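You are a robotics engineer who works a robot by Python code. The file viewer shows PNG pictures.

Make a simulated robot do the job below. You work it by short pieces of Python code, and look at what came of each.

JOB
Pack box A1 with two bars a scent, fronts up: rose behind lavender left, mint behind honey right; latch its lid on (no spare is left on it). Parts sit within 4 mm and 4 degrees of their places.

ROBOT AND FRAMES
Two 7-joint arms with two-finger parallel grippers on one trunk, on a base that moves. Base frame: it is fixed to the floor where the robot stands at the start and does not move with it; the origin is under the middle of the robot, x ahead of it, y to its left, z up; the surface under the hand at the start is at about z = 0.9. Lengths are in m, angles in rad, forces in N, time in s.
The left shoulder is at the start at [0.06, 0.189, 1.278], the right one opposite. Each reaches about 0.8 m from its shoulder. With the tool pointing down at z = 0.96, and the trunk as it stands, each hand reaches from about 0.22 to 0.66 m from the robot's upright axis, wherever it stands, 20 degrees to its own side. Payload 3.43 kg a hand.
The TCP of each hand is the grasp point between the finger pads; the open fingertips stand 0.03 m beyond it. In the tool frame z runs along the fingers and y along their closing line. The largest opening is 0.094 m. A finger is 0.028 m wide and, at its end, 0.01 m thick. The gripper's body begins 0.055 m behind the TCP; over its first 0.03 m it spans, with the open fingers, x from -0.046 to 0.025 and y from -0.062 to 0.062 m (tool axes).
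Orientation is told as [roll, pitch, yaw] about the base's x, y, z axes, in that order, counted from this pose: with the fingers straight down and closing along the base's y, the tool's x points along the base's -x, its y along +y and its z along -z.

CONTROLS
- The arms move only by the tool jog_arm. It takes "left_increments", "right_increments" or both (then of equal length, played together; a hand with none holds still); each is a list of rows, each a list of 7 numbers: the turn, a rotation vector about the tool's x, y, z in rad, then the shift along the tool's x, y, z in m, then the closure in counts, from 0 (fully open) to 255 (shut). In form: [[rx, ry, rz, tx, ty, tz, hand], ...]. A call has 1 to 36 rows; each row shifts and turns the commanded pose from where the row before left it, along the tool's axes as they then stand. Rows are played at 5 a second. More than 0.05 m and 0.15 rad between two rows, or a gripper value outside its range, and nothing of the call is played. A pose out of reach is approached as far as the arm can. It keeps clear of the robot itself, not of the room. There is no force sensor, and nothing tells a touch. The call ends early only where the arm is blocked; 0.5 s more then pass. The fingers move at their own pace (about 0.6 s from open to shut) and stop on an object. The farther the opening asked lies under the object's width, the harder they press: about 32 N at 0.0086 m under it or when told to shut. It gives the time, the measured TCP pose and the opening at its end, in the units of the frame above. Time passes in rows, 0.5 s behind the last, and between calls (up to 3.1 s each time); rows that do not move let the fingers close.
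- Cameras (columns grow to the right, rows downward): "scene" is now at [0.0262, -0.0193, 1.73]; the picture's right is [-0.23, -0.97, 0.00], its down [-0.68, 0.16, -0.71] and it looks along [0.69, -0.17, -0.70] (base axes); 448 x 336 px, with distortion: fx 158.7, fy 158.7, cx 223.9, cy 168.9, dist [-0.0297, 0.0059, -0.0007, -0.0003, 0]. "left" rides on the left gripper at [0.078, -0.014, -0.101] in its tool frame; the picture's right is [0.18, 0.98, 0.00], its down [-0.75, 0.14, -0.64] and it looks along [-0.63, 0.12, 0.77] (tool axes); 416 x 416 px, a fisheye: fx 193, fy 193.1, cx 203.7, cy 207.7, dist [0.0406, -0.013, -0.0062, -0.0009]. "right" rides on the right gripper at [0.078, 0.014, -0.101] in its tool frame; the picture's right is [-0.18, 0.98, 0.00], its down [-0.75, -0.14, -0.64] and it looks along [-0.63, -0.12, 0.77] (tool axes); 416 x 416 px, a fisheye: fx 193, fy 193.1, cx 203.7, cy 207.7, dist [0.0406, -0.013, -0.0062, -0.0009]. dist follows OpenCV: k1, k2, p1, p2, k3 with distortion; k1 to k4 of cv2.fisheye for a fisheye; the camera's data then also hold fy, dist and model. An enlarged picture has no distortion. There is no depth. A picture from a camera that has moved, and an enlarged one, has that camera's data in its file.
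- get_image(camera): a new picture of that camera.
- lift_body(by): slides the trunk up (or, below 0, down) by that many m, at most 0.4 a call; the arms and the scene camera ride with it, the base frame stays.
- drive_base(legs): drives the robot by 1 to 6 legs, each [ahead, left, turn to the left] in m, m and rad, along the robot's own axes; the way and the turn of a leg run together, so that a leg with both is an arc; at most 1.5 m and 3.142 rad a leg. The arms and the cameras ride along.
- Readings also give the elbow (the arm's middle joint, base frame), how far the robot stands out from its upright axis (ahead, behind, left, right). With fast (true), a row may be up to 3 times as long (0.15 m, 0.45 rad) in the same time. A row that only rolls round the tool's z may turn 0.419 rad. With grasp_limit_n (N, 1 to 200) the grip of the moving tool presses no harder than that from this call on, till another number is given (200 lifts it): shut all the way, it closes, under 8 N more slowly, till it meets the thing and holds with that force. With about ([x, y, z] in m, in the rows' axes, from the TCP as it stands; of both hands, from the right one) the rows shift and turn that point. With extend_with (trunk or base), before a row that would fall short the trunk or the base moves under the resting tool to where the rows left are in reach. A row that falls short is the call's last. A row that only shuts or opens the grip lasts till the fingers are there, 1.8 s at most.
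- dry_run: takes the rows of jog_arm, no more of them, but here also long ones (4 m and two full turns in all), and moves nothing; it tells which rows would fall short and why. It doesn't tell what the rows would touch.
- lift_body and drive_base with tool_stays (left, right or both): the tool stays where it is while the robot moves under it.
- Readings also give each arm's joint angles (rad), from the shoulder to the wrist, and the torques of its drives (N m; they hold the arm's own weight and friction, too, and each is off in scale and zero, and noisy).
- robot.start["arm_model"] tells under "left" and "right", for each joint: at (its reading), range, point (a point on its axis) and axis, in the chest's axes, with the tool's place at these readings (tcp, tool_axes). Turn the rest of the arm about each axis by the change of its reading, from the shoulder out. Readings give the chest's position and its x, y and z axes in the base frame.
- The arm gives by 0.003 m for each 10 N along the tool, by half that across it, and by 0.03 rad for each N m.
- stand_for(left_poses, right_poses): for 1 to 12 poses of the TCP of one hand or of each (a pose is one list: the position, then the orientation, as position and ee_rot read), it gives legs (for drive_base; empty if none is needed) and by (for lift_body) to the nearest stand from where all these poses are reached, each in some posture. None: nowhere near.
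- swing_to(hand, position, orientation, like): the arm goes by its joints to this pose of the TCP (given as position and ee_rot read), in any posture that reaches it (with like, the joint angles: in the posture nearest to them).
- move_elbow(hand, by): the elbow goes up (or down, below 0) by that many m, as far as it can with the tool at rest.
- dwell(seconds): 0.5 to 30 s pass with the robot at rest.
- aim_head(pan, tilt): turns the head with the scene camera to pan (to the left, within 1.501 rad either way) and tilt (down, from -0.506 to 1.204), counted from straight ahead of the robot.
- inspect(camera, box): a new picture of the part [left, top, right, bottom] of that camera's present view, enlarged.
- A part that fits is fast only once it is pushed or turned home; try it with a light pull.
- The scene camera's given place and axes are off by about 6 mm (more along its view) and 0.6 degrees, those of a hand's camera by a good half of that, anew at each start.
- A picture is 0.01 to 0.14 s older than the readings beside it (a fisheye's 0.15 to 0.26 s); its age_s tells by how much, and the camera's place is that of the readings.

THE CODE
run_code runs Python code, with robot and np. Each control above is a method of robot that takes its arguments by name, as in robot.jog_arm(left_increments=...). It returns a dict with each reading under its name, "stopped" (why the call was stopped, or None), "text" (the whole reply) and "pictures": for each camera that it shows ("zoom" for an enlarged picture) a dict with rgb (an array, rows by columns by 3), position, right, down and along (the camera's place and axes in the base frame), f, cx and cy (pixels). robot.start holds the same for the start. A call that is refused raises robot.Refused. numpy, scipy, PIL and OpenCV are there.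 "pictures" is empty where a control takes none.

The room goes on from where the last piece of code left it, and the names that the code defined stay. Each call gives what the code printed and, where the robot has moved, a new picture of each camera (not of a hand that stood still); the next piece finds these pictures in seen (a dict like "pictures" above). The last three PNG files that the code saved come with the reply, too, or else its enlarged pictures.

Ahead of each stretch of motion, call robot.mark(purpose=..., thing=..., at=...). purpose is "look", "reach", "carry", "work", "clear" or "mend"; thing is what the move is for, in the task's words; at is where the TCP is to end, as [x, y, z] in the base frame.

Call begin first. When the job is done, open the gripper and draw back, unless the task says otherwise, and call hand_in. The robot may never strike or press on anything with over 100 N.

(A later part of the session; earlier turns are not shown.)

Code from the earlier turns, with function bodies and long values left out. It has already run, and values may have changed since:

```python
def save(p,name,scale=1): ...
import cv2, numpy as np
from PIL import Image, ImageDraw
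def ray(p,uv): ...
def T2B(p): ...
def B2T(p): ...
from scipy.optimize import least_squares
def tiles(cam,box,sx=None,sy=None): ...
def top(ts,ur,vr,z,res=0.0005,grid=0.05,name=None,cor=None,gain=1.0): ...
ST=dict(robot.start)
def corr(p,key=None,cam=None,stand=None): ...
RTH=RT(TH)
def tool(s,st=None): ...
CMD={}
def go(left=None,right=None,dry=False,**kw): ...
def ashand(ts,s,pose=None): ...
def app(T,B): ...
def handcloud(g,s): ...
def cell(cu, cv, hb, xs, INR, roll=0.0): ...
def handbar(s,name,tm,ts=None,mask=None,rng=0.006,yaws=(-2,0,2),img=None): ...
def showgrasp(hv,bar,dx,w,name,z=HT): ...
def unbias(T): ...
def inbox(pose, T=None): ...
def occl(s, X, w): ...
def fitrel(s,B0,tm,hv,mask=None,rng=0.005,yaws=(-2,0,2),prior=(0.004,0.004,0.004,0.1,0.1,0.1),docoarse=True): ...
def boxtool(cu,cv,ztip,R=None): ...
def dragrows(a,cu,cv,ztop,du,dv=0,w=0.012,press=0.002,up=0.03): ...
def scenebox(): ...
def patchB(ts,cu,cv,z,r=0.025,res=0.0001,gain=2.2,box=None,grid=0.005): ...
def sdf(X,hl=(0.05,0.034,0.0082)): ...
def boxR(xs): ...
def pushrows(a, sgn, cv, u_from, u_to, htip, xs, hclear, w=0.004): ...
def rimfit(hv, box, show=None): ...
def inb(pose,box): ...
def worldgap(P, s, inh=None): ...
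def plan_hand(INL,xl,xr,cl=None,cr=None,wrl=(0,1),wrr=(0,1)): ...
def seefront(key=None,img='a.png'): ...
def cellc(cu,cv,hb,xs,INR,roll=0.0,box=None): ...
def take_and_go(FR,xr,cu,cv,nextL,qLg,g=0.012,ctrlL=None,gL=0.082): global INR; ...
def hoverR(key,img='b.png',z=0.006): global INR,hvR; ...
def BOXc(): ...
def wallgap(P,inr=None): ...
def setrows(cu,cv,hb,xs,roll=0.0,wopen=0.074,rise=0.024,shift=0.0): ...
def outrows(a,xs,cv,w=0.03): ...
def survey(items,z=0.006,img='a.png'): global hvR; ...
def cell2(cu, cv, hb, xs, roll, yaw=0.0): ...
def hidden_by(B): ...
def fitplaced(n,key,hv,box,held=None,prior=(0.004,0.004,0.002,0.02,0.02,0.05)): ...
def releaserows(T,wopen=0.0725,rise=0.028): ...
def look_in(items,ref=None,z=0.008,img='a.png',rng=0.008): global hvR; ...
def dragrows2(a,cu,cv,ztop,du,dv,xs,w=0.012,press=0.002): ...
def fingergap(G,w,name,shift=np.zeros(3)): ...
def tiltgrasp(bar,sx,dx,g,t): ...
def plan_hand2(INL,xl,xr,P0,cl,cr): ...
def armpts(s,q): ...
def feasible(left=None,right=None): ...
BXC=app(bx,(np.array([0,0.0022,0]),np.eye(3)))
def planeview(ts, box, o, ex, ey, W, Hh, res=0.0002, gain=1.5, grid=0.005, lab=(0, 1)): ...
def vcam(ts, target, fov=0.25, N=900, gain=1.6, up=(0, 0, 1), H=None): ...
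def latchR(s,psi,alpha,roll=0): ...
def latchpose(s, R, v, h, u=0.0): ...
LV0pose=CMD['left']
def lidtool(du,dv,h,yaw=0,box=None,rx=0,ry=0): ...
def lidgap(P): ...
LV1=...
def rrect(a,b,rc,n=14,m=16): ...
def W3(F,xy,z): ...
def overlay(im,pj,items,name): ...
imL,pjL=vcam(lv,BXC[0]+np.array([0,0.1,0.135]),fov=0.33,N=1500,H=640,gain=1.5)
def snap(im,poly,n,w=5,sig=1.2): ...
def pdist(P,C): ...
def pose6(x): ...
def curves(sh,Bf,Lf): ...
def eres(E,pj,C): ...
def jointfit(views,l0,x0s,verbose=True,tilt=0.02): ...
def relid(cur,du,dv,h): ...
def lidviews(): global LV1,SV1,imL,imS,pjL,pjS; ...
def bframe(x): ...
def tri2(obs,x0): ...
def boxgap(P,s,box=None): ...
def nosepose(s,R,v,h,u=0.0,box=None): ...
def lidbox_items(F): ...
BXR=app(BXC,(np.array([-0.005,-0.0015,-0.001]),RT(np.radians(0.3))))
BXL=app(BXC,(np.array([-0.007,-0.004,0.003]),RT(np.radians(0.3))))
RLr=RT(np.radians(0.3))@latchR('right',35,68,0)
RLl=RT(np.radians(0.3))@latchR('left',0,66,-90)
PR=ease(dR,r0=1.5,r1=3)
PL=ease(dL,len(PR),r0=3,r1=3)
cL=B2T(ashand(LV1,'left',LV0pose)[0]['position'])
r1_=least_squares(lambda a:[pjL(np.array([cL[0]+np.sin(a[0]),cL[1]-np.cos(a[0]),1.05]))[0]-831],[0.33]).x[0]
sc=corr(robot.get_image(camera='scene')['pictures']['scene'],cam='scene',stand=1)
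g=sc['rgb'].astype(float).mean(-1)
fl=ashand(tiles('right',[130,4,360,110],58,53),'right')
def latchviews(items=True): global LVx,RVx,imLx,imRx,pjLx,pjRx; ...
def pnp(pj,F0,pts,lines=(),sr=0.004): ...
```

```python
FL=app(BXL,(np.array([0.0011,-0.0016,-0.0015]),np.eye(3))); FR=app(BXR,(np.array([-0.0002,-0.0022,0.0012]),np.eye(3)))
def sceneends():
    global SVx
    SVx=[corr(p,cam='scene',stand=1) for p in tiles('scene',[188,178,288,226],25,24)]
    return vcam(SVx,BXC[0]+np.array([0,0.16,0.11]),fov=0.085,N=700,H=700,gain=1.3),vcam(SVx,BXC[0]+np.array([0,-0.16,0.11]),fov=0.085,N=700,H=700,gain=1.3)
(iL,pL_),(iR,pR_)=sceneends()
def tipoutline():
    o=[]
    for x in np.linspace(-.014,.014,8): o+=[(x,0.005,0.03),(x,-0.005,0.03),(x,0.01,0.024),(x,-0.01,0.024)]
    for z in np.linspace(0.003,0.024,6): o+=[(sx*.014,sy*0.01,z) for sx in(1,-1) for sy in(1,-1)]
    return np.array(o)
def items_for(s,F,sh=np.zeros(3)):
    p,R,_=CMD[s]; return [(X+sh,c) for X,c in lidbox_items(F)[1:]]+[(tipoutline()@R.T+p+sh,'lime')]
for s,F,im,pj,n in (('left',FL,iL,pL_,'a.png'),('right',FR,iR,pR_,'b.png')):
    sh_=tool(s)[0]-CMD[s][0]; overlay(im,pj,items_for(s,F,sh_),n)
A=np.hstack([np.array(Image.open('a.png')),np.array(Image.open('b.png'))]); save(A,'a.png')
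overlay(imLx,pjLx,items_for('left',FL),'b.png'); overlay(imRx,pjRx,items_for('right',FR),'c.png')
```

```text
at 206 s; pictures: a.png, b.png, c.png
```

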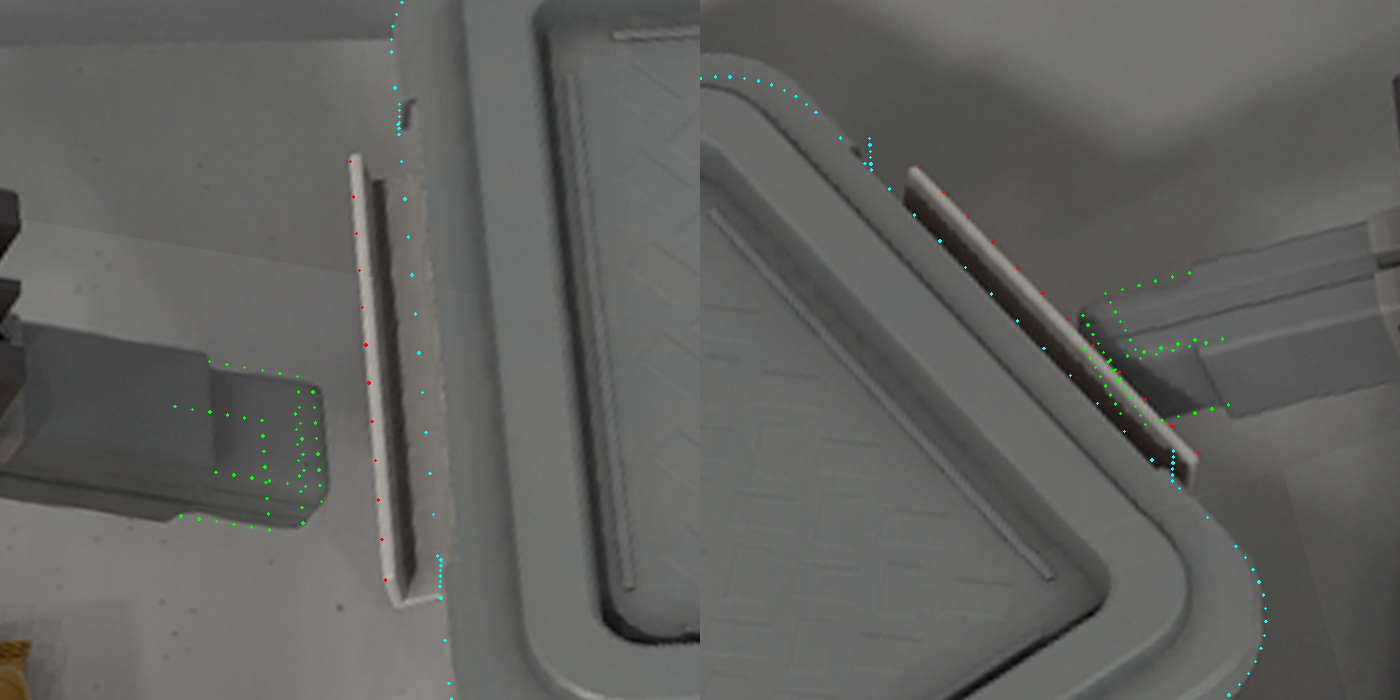

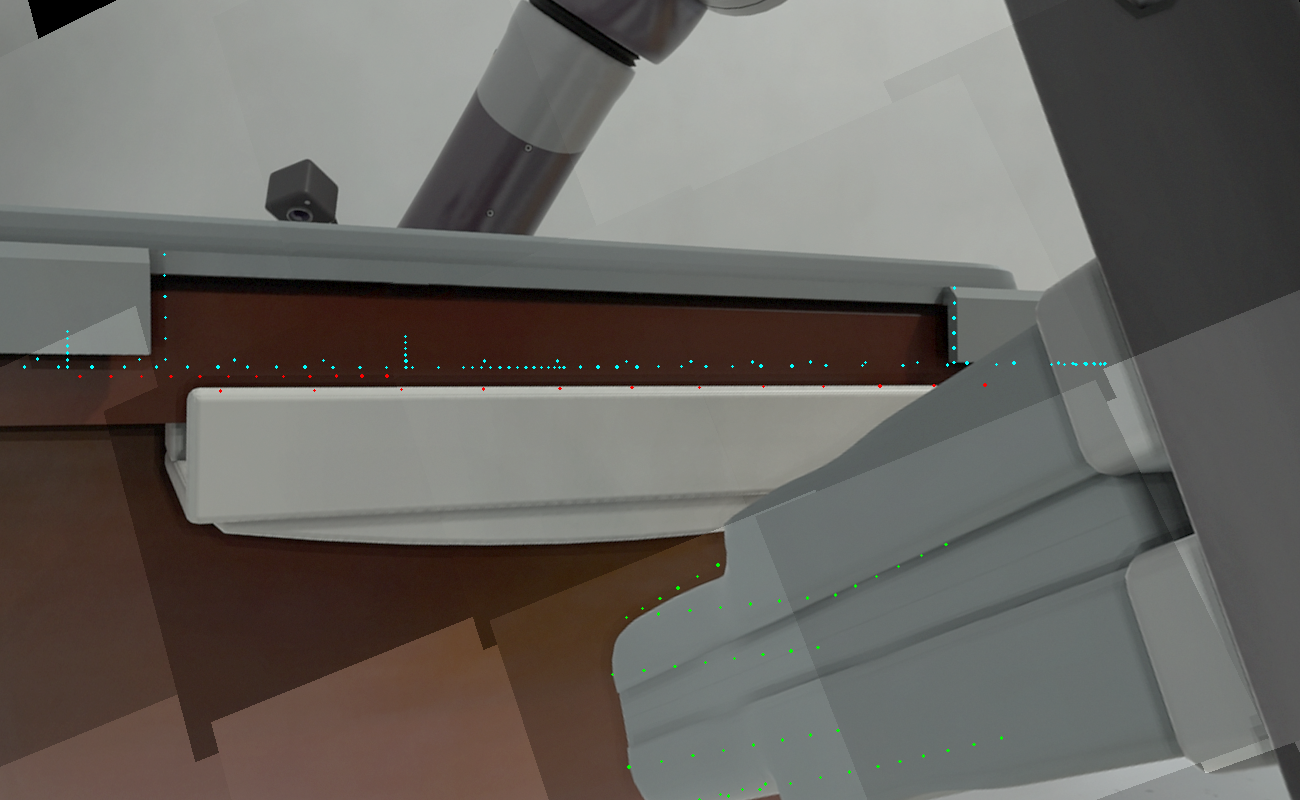

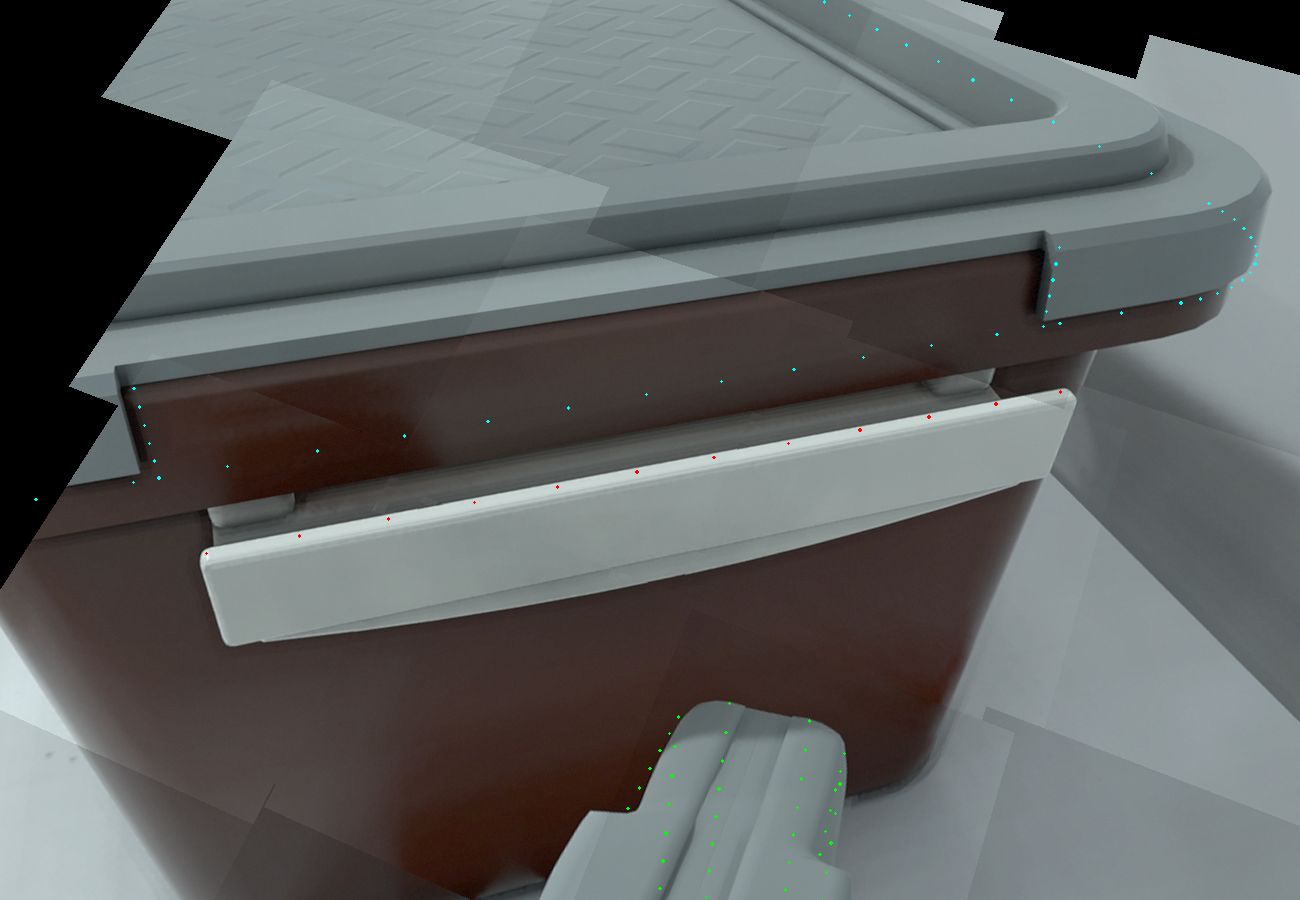

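```python
from scipy.spatial import ConvexHull
HG=np.array([0.138,0.119])
LPOLY=[np.array([(.133,.1108),(.157,.107),(.1575,.110),(.1335,.1137)]),np.array([(.1545,.1074),(.157,.107),(.1592,.1213),(.1567,.1217)]),np.array([(.1535,.1075),(.156,.107),(.1555,.1023),(.1540,.1026)])]
def rot2(a): return np.array([[np.cos(a),-np.sin(a)],[np.sin(a),np.cos(a)]])
def fingerpolys(s,pose,F):
    sg=1 if s=='left' else -1; a=np.linspace(0,np.pi/2,6)
    tip=[(x,sy*(0.005+0.005*np.cos(t)),0.025+0.005*np.sin(t)) for x in(-.014,.014) for sy in(1,-1) for t in a]+[(x,sy*.01,0.003) for x in(-.014,.014) for sy in(1,-1)]
    thick=[(x,sy*.015,z) for x in(-.014,.014) for sy in(1,-1) for z in (0.003,-.055)]; out=[]
    for P in (tip,thick):
        X=(np.array(P)@pose[1].T+pose[0]-F[0])@F[1]; Q=np.c_[sg*X[:,1],X[:,2]]; out.append(Q[ConvexHull(Q).vertices])
    return out
def sat(A,Bq):
    best=-1
    for P in (A,Bq):
        E=np.roll(P,-1,0)-P; N=np.c_[E[:,1],-E[:,0]]; N/=np.linalg.norm(N,axis=1,keepdims=True); a=A@N.T; b=Bq@N.T
        best=max(best,np.maximum(a.min(0)-b.max(0),b.min(0)-a.max(0)).max())
    return best
def simlatch(s,R,F,path,ev=0,eh=0,draw=None):
    th=0; out=[]
    for v,h in path:
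        fp=fingerpolys(s,nosepose(s,R,v+ev,h+eh,box=F),F); who=''
        while th<125:
            L=[(P-HG)@rot2(np.radians(th)).T+HG for P in LPOLY]; hit=[n for n,P in zip('PHL',L) if min(sat(P,f) for f in fp)<0]
            if not hit: break
            who=''.join(hit); th+=1
        out.append('%d%s'%(th,who))
        if draw:
            for P in fp[:1]: draw(P,'green')
            for P in L: draw(P,'black')
    return ' '.join(out)
pathL=[(0.160,0.089),(0.149,0.090),(0.1505,0.096),(0.154,0.102),(0.1565,0.109),(0.1575,0.116),(0.1572,0.122),(0.1555,0.127),(0.1535,0.130),(0.152,0.1315)]
pathR=[(0.158,0.092),(0.147,0.094),(0.1485,0.100),(0.152,0.107),(0.155,0.114),(0.1565,0.121),(0.1555,0.127),(0.153,0.1315),(0.150,0.134),(0.148,0.1352)]
I=Image.new('RGB',(1400,800),'white'); d=ImageDraw.Draw(I)
for k,(s,R,F,path) in enumerate((('left',RLl,FL,pathL),('right',RLr,FR,pathR))):
    dr=lambda P,c: d.polygon([(k*700+(x-.125)*1e4,(0.15-y)*1e4) for x,y in P],outline=c)
    dr(np.array([(.13,.117),(.143,.117),(.143,.1345),(.13,.1345)]),'red'); dr(np.array([(.12,.1345),(.1445,.1345),(.1445,.137),(.12,.137)]),'blue')
    print(s,simlatch(s,R,F,path,draw=dr))
    for e in ((.002,0),(-.002,0),(0,.002),(0,-.002)): print('  ',e,simlatch(s,R,F,path,*e))
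I.save('a.png')
```

```text
left 0 0 7L 23L 40L 56L 70L 83L 93L 99P
   (0.002, 0) 0 0 3L 21L 37L 54L 68L 81L 90L 96L
   (-0.002, 0) 0 0 11L 26L 42L 58L 72PL 90P 101P 109P
   (0, 0.002) 0 0 15L 29L 45L 61L 75L 88L 98L 103L
   (0, -0.002) 0 0 0 17L 34L 51L 65L 79L 90P 99P
right 0 0 10L 28L 44L 59L 74L 87L 97L 102L
   (0.002, 0) 0 0 7L 26L 42L 57L 72L 85L 95L 100L
   (-0.002, 0) 0 0 13L 31L 46L 61L 76L 89L 100P 107P
   (0, 0.002) 0 0 18L 34L 49L 64L 79L 92L 102L 108L
   (0, -0.002) 0 0 1L 23L 39L 55L 70L 83L 92PL 100P
at 206 s; pictures: a.png
```

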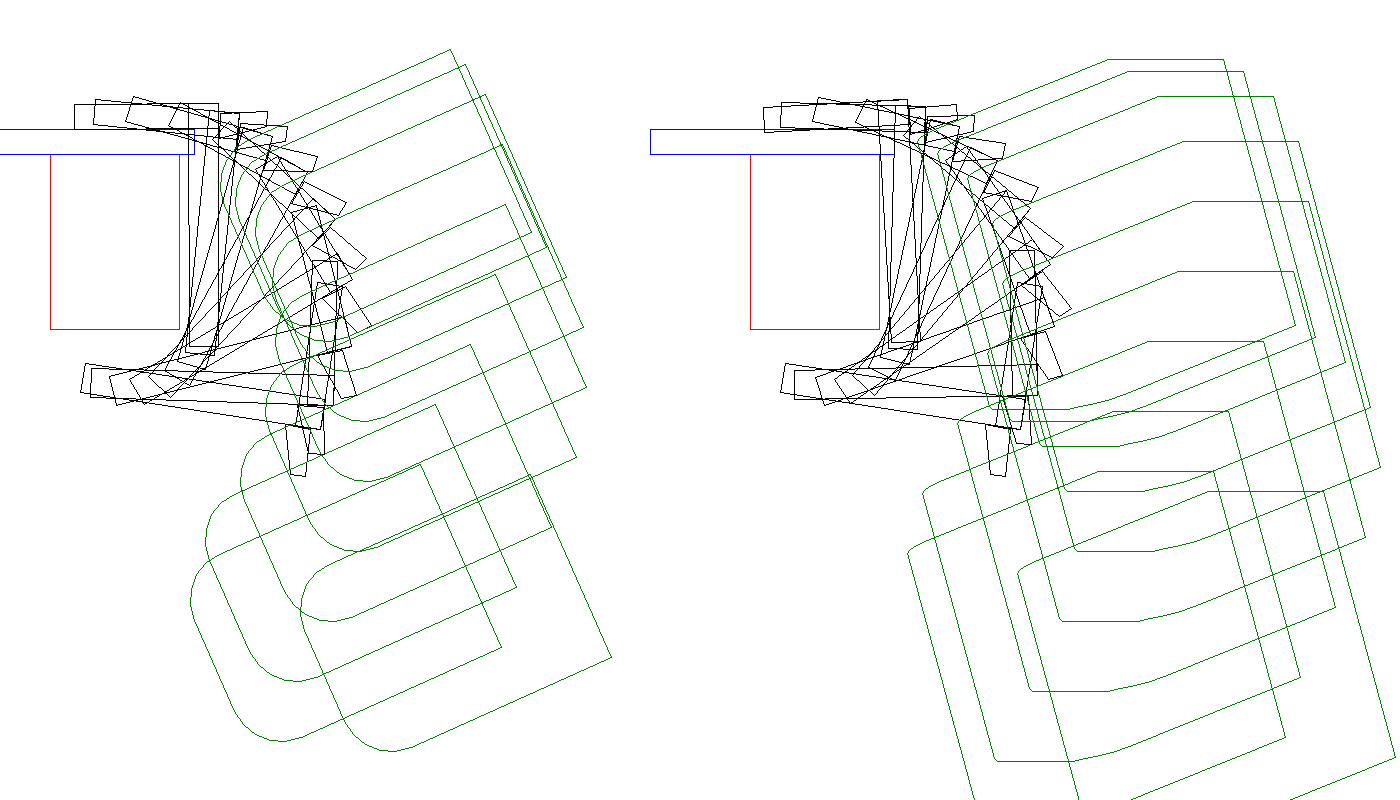

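```python
def NP(s,v,h): return nosepose(s,RLl if s=='left' else RLr,v,h,box=FL if s=='left' else FR)+(255,)
PL=[NP('left',*x) for x in pathL[:6]]; PR=[NP('right',*x) for x in pathR[:6]]
robot.mark(purpose='work',thing='latches of box A1',at=T2B(NP('right',*pathR[-1])[0]).tolist())
r=go(PL,PR); print(ST['chest position'],ST['left_joint torques'],ST['right_joint torques'])
def latchmodel(s,F,deg):
    sg=1 if s=='left' else -1; out=[]
    for P in LPOLY[:2]:
        Q=(P-HG)@rot2(np.radians(deg)).T+HG; Q=np.vstack([Q[i]+(Q[(i+1)%4]-Q[i])*t for i in range(4) for t in np.linspace(0,1,8)])
        for u in (-.054,.054): out.append(np.c_[np.full(len(Q),u),sg*Q[:,0],Q[:,1]])
    return np.vstack(out)@F[1].T+F[0]
def notch(s,F):
    sg=1 if s=='left' else -1; return np.array([(sx*0.0579,sg*0.147,z) for sx in(1,-1) for z in np.linspace(.1245,.135,6)])@F[1].T+F[0]
def showlatch(dl,dr):
    latchviews(); overlay(imLx,pjLx,[(latchmodel('left',FL,dl),'red'),(notch('left',FL),'cyan')],'a.png'); overlay(imRx,pjRx,[(latchmodel('right',FR,dr),'red'),(notch('right',FR),'cyan')],'b.png')
    (iL,pL_),(iR,pR_)=sceneends(); save(np.hstack([iL,iR]),'c.png')
showlatch(56,59)
```

```text
left at [ 0.7954 -0.1405  1.022 ] off mm [-1.2  3.1 -1.6] mrad [3. 3. 3.] width 0.0001 q [-0.054, 1.326, 0.065, 1.504, -1.59, -1.141, -1.3]
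right at [ 0.801  -0.5128  1.0188] off mm [ 0.2 -2.6  0.6] mrad [ 2.  0. -2.] width 0.0 q [0.855, 1.539, 0.024, 1.04, -1.97, -1.436, -2.621]
6 rows, t 208.1
[0.2612, -0.2129, 1.3281] [-0.3, -14.22, -9.47, -1.94, 0.3, -1.02, 0.09] [-0.46, -20.1, -7.79, -3.43, 0.38, -1.06, -0.04]
at 208 s; pictures: scene, right, left, a.png, b.png, c.png
```

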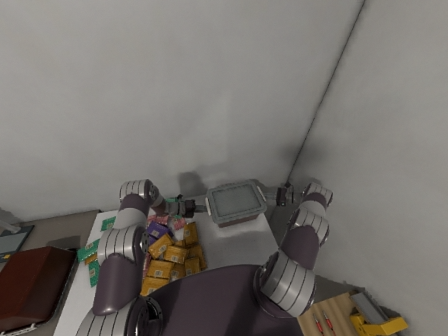

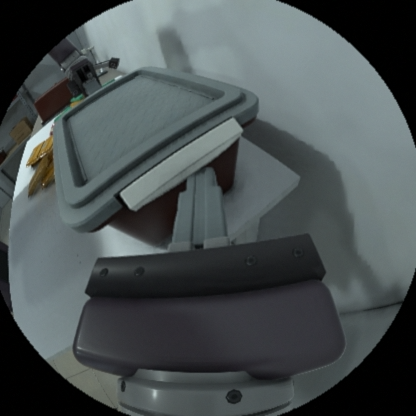

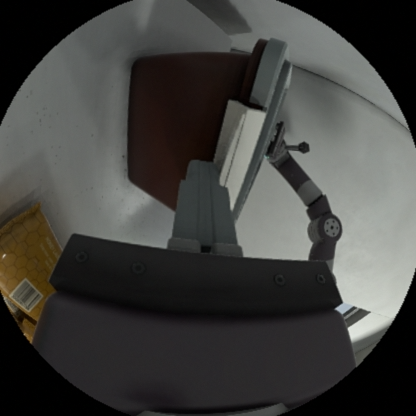

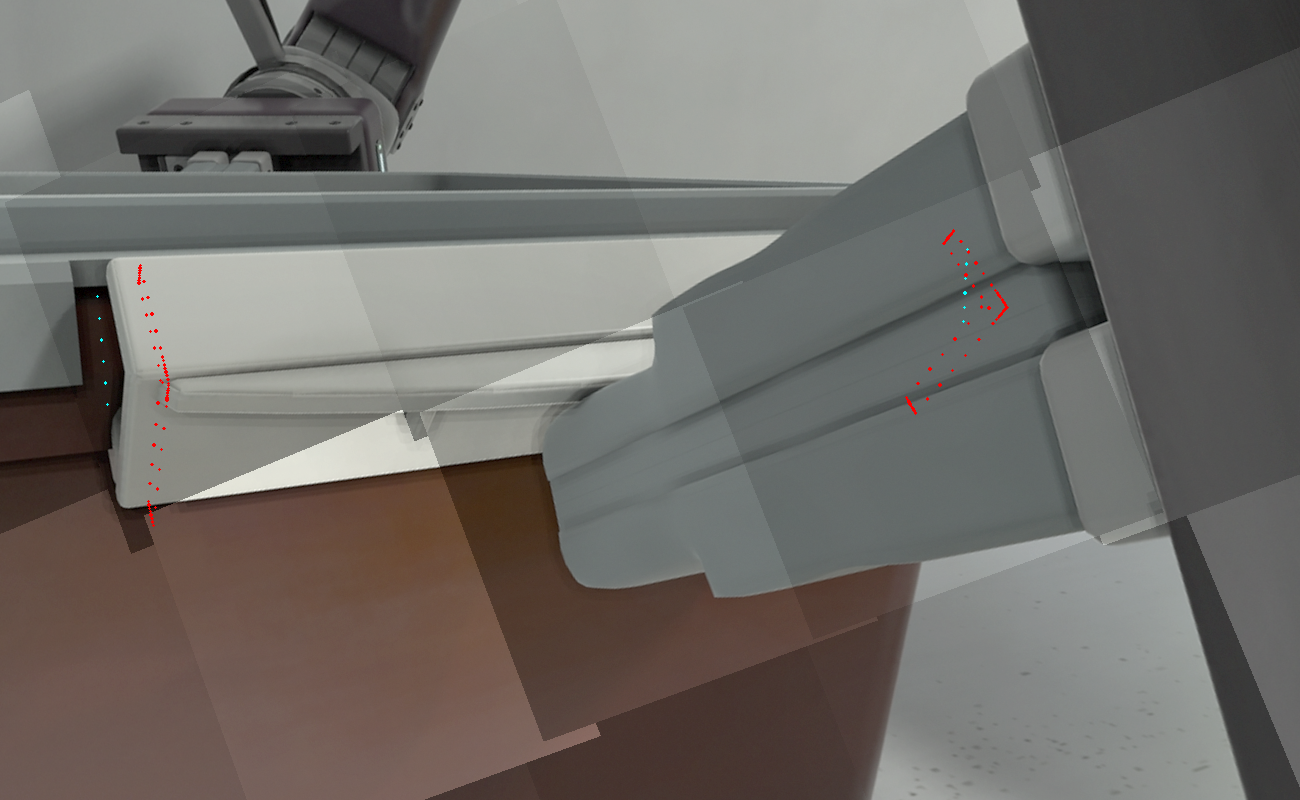

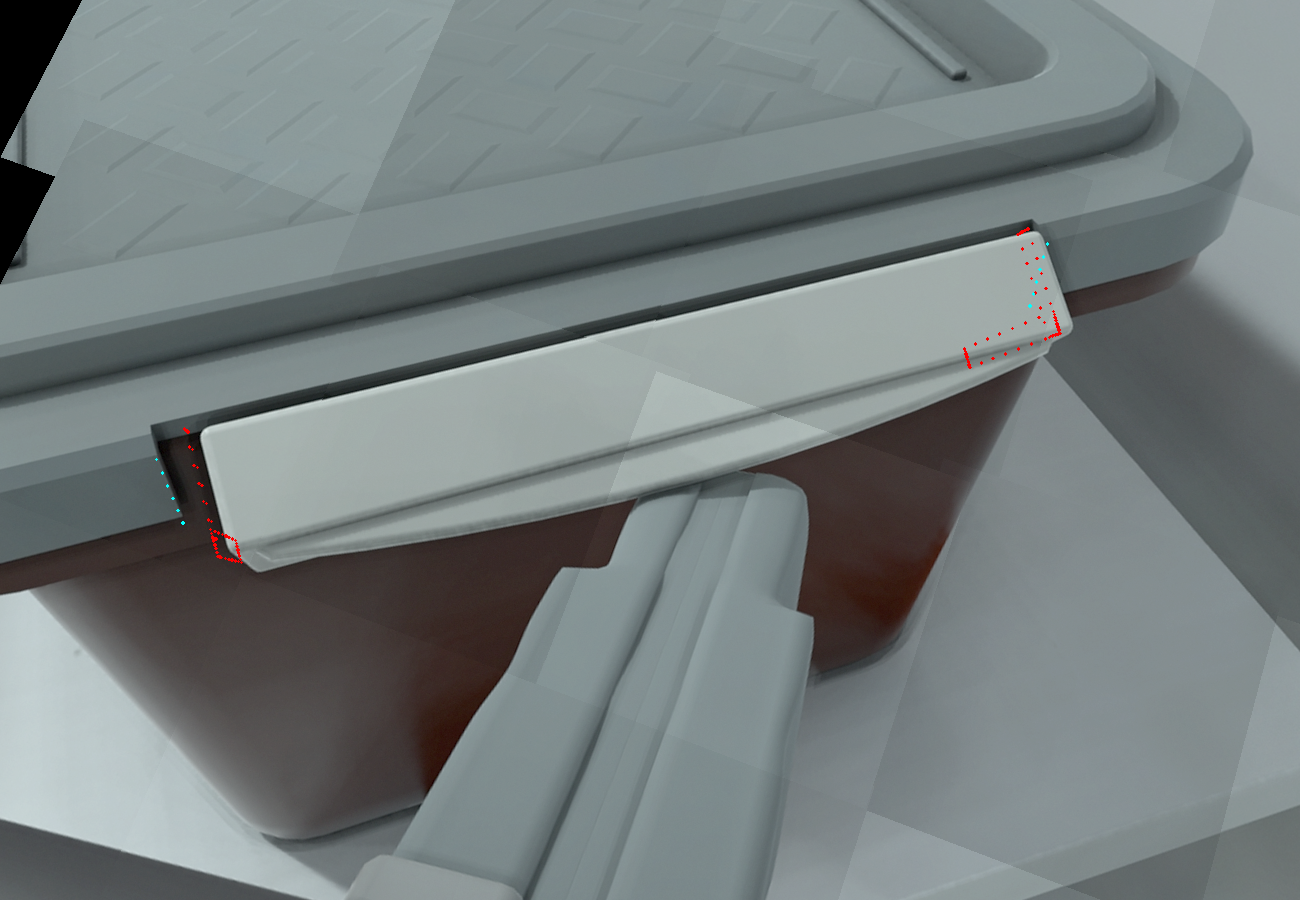

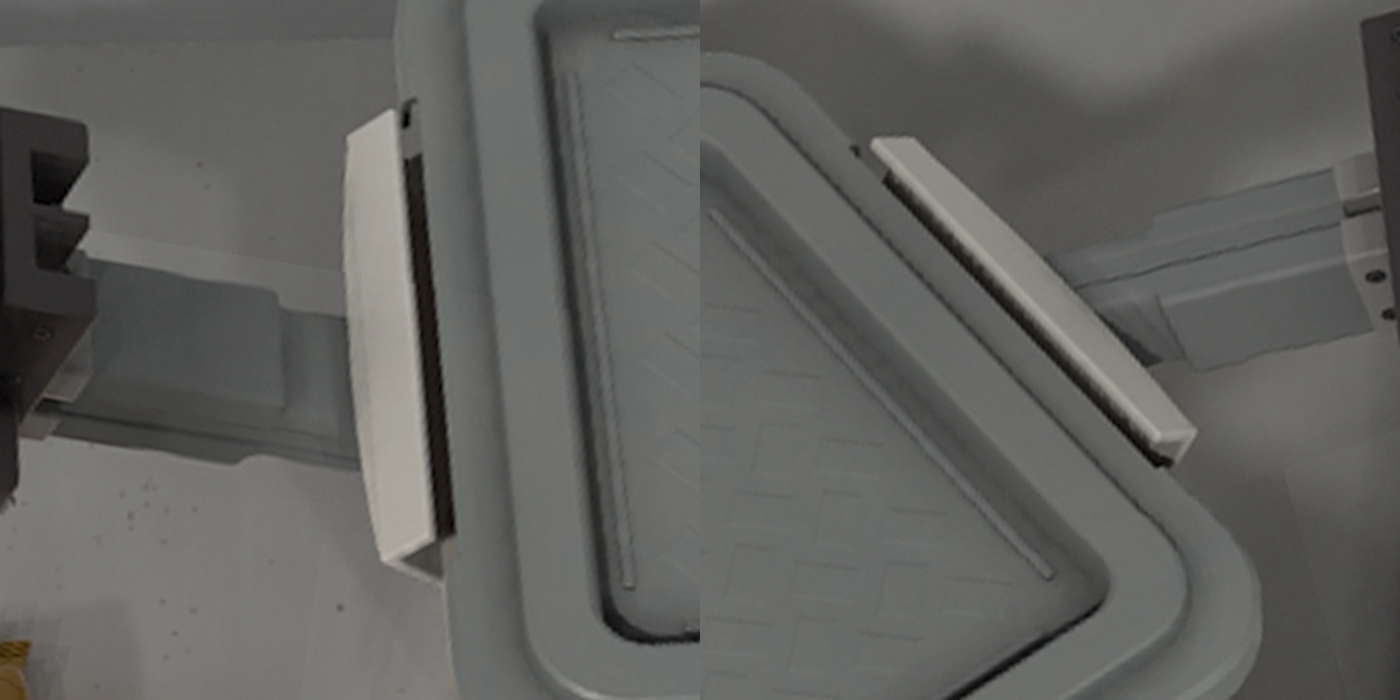

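```python
FL=(FL[0]+np.array([0.0014,0.0012,0.0019]),FL[1]); FR=(FR[0]+np.array([0.0002,0.0012,0.0003]),FR[1])
PL=[NP('left',*x) for x in pathL[6:]]; PR=[NP('right',*x) for x in pathR[6:]]
r=go(PL,PR); print(ST['left_joint torques'],ST['right_joint torques'])
showlatch(100,100)
```

```text
left at [ 0.7986 -0.143   1.0387] off mm [ 0.3  4.8 -2.3] mrad [9. 4. 5.] width 0.0001 q [-0.061, 1.271, 0.068, 1.546, -1.59, -1.134, -1.285]
right at [ 0.8008 -0.5053  1.0329] off mm [ 0.1 -4.8  0.2] mrad [-4.  3. -6.] width 0.0 q [0.846, 1.457, 0.054, 1.129, -1.955, -1.41, -2.656]
4 rows, t 209.4
[-5.84, -17.19, -12.08, -2.49, 0.86, -2.42, 0.04] [-3.63, -20.51, -7.34, -2.13, 0.27, -3.11, -0.05]
at 209 s; pictures: scene, right, left, a.png, b.png, c.png
```

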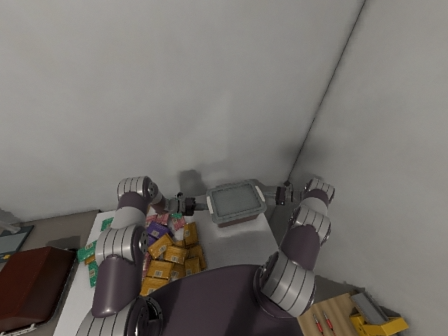

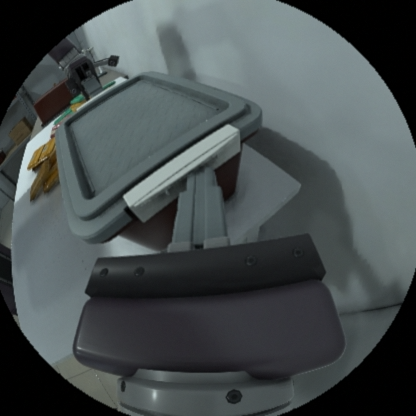

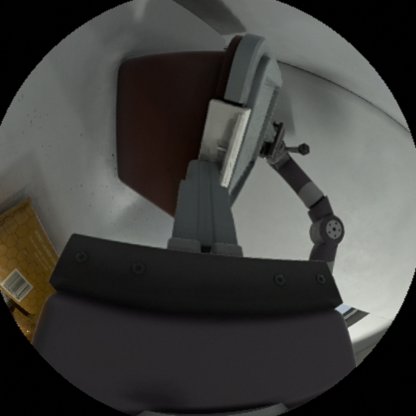

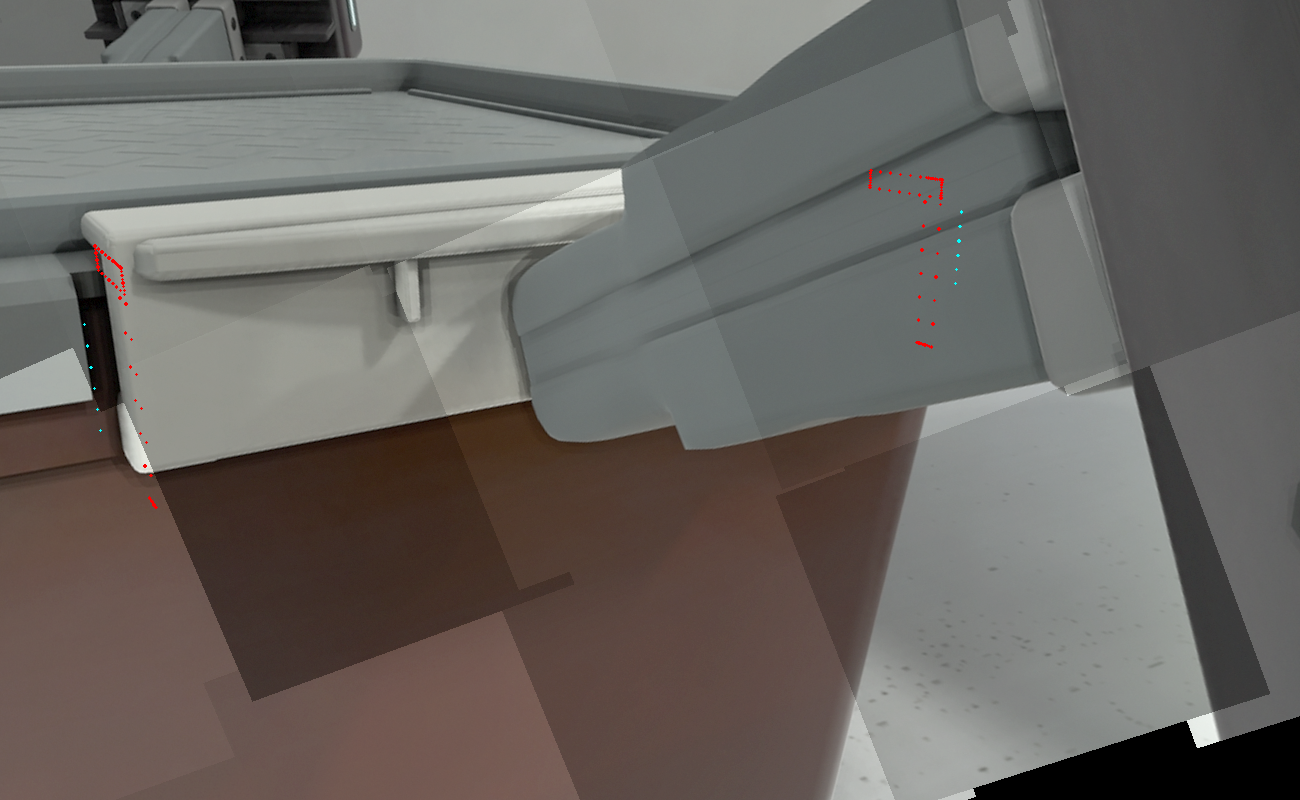

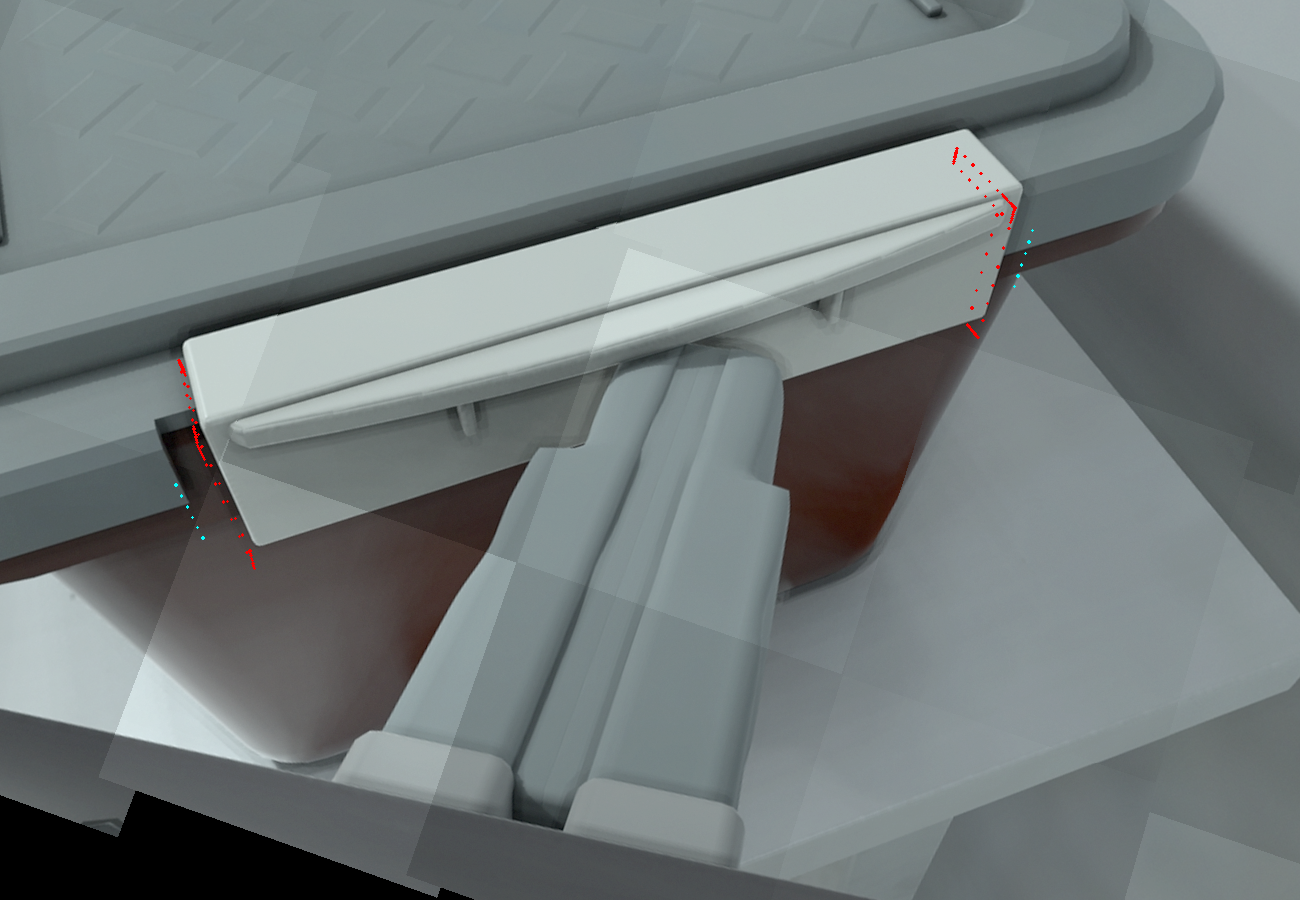

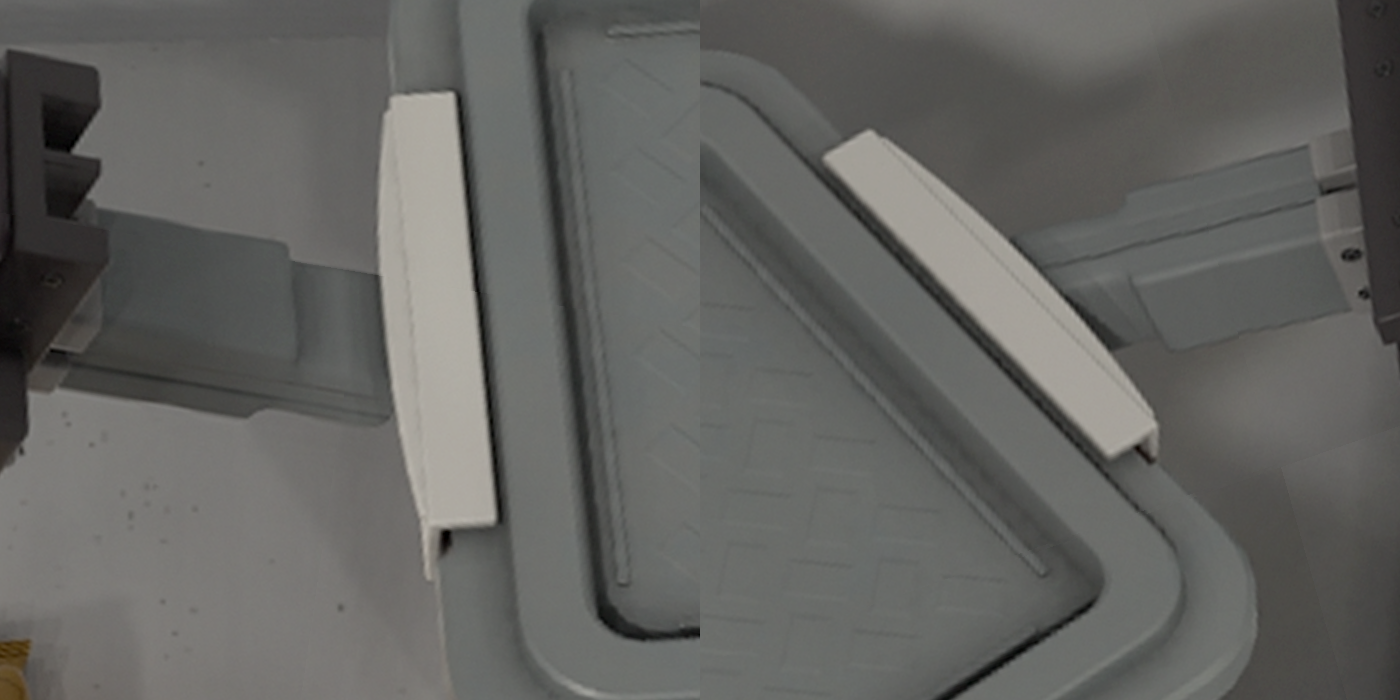

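```python
def backp(pj,F,uv,u,x0):
    r=least_squares(lambda y:pj(F[0]+F[1]@np.array([u,y[0],y[1]]))-np.array(uv),x0,x_scale=1e-3); return r.x*1e3
def fitL(obs,sg):
    # obs: (pj,F,points by name); free: corner v,h per view, angle, lengths
    def pts(x,j):
        a,Lp,Lh=x[:3]; du,v,h=x[3+3*j:6+3*j]; c=np.array([v,h]); e=np.array([np.sin(a),np.cos(a)]); n=np.array([-np.cos(a),np.sin(a)]); o={}
        for k,q in (('c',c),('b',c-e*Lp),('t',c+n*Lh)):
            for nm,u in (('n',-.0535),('f',.0535)): o[k+nm]=np.array([u+du,sg*q[0],q[1]])
        return o
    def f(x):
        r=[]
        for j,(pj,F,P) in enumerate(obs):
            o=pts(x,j); r+=[pj(F[0]+F[1]@o[k])-np.array(uv) for k,uv in P.items()]
        return np.concatenate(r+[(x[1:3]-[.0245,.014])/0.001])
    r=least_squares(f,[0,.024,.014]+[0,.147,.14]*len(obs),x_scale=1e-3); print('lean out deg',round(np.degrees(r.x[0]),1),(r.x[1:]*1e3).round(1),r.fun.round(1))
fitL([(pjRx,FR,{'cn':(206,423),'bn':(259,544),'cf':(1020,191),'bf':(983,314),'tn':(186,343),'tf':(967,131)})],-1)
lv=LVx; a1,_=vcam(lv,FL[0]+FL[1]@np.array([0.054,0.145,0.133]),fov=0.2,N=650,H=800,gain=1.5)
a2,_=vcam(RVx,FR[0]+FR[1]@np.array([-0.054,-0.145,0.133]),fov=0.2,N=650,H=800,gain=1.5); save(np.hstack([a1,a2]),'a.png')
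s1,p1=vcam(SVx,BXC[0]+BXC[1]@np.array([-0.058,0.145,0.13]),fov=0.03,N=650,H=650,gain=1.3); s2,p2=vcam(SVx,BXC[0]+BXC[1]@np.array([-0.058,-0.145,0.13]),fov=0.03,N=650,H=650,gain=1.3); save(np.hstack([s1,s2]),'b.png')
PRE=(imLx.copy(),imRx.copy(),np.hstack([s1,s2]))
```

```text
lean out deg 0.3 [ 23.3  13.6   1.1 146.  142.2] [-0.5  0.7 -0.3 -1.3  1.2 -1.2 -0.3  1.5  0.5 -0.7 -0.6  1.2 -1.2 -0.4]
at 209 s; pictures: a.png, b.png
```

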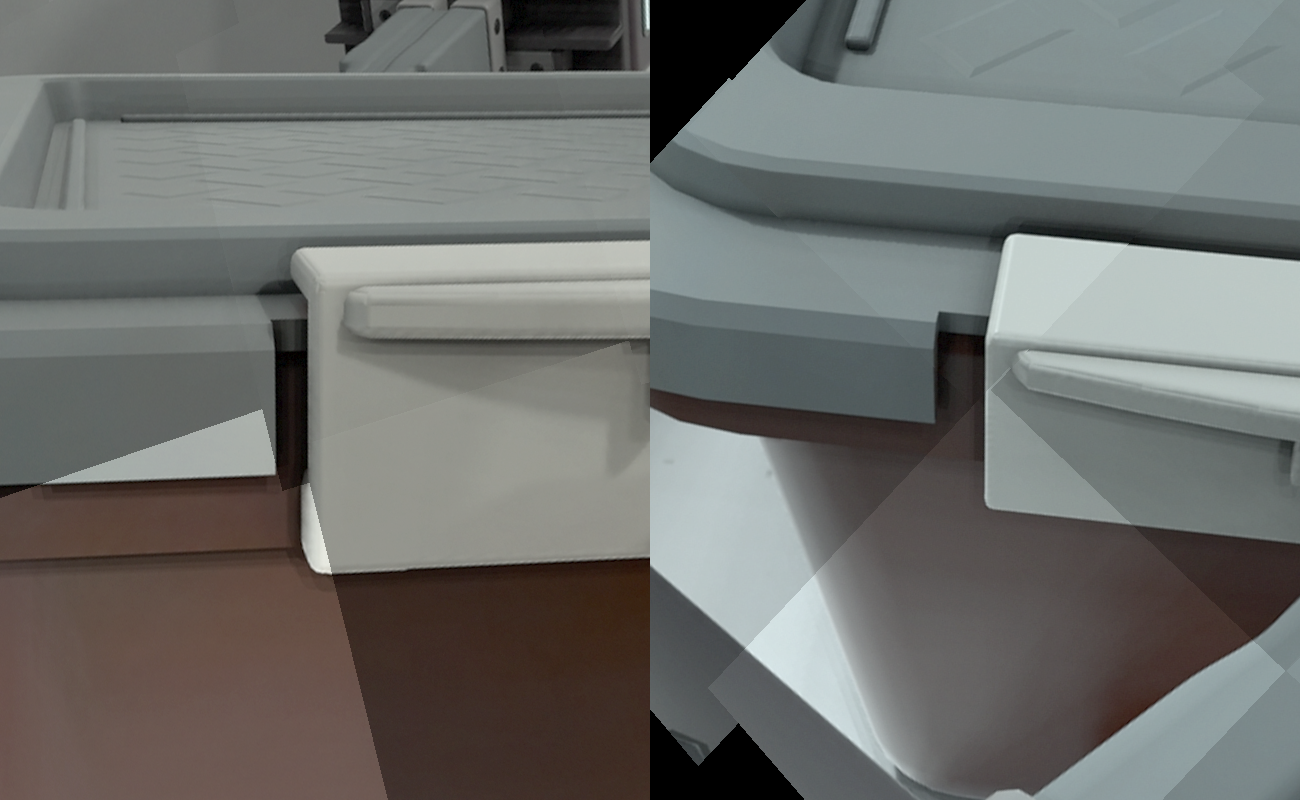

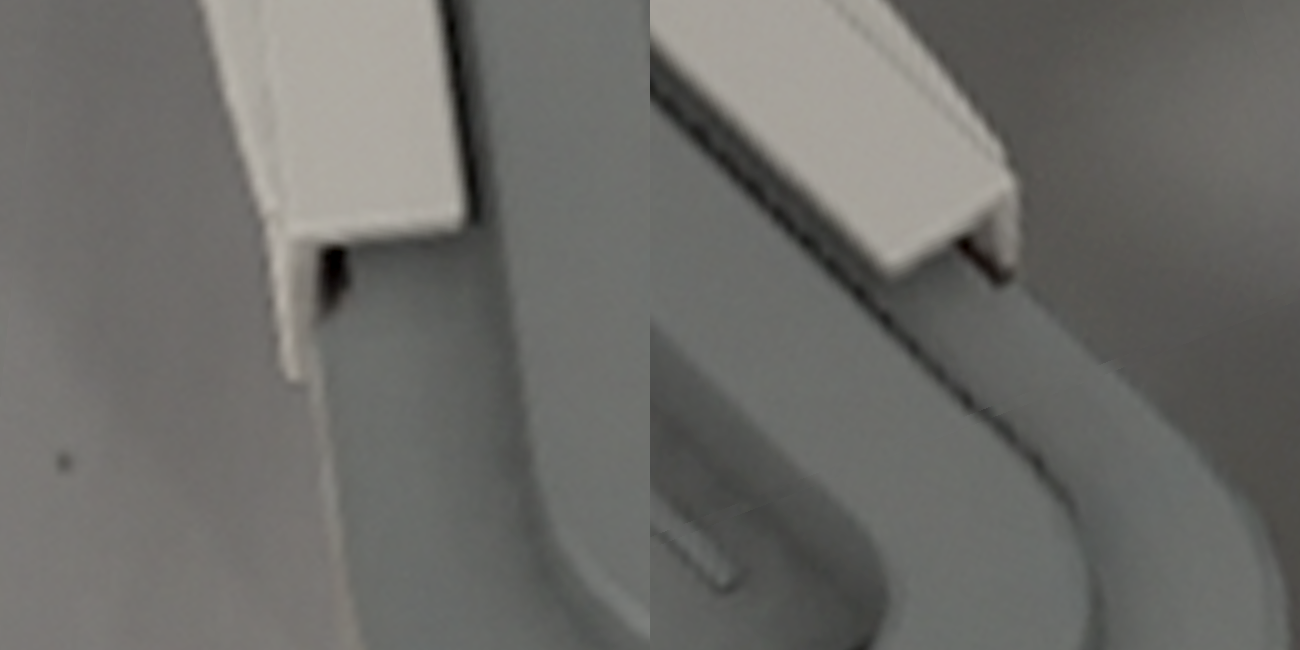

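```python
PL=[NP('left',0.1505,0.1317),NP('left',0.1495,0.1317)]; PR=[NP('right',0.1465,0.1354),NP('right',0.1455,0.1354)]
r=go(PL,PR); print(ST['left_joint torques'],ST['right_joint torques'])
latchviews(); sceneends()
def corners():
    a1,_=vcam(LVx,FL[0]+FL[1]@np.array([0.054,0.145,0.133]),fov=0.2,N=650,H=800,gain=1.5); a2,_=vcam(RVx,FR[0]+FR[1]@np.array([-0.054,-0.145,0.133]),fov=0.2,N=650,H=800,gain=1.5); save(np.hstack([a1,a2]),'a.png')
    s1,p1=vcam(SVx,BXC[0]+BXC[1]@np.array([-0.058,0.145,0.13]),fov=0.03,N=650,H=650,gain=1.3); s2,p2=vcam(SVx,BXC[0]+BXC[1]@np.array([-0.058,-0.145,0.13]),fov=0.03,N=650,H=650,gain=1.3); save(np.hstack([s1,s2]),'b.png')
corners()
```

```text
left at [ 0.7979 -0.1442  1.0381] off mm [-0.5  6.1 -3.1] mrad [11.  4.  5.] width 0.0001 q [-0.065, 1.269, 0.068, 1.548, -1.588, -1.131, -1.285]
right at [ 0.8001 -0.5027  1.0345] off mm [-0.5 -4.7  1.6] mrad [-7.  4. -8.] width 0.0 q [0.846, 1.449, 0.058, 1.14, -1.953, -1.405, -2.663]
2 rows, t 210.0
[-8.13, -16.94, -11.88, -2.08, 1.06, -2.75, 0.06] [-5.34, -19.34, -6.35, -0.85, -0.01, -3.58, -0.1]
at 210 s; pictures: scene, a.png, b.png
```

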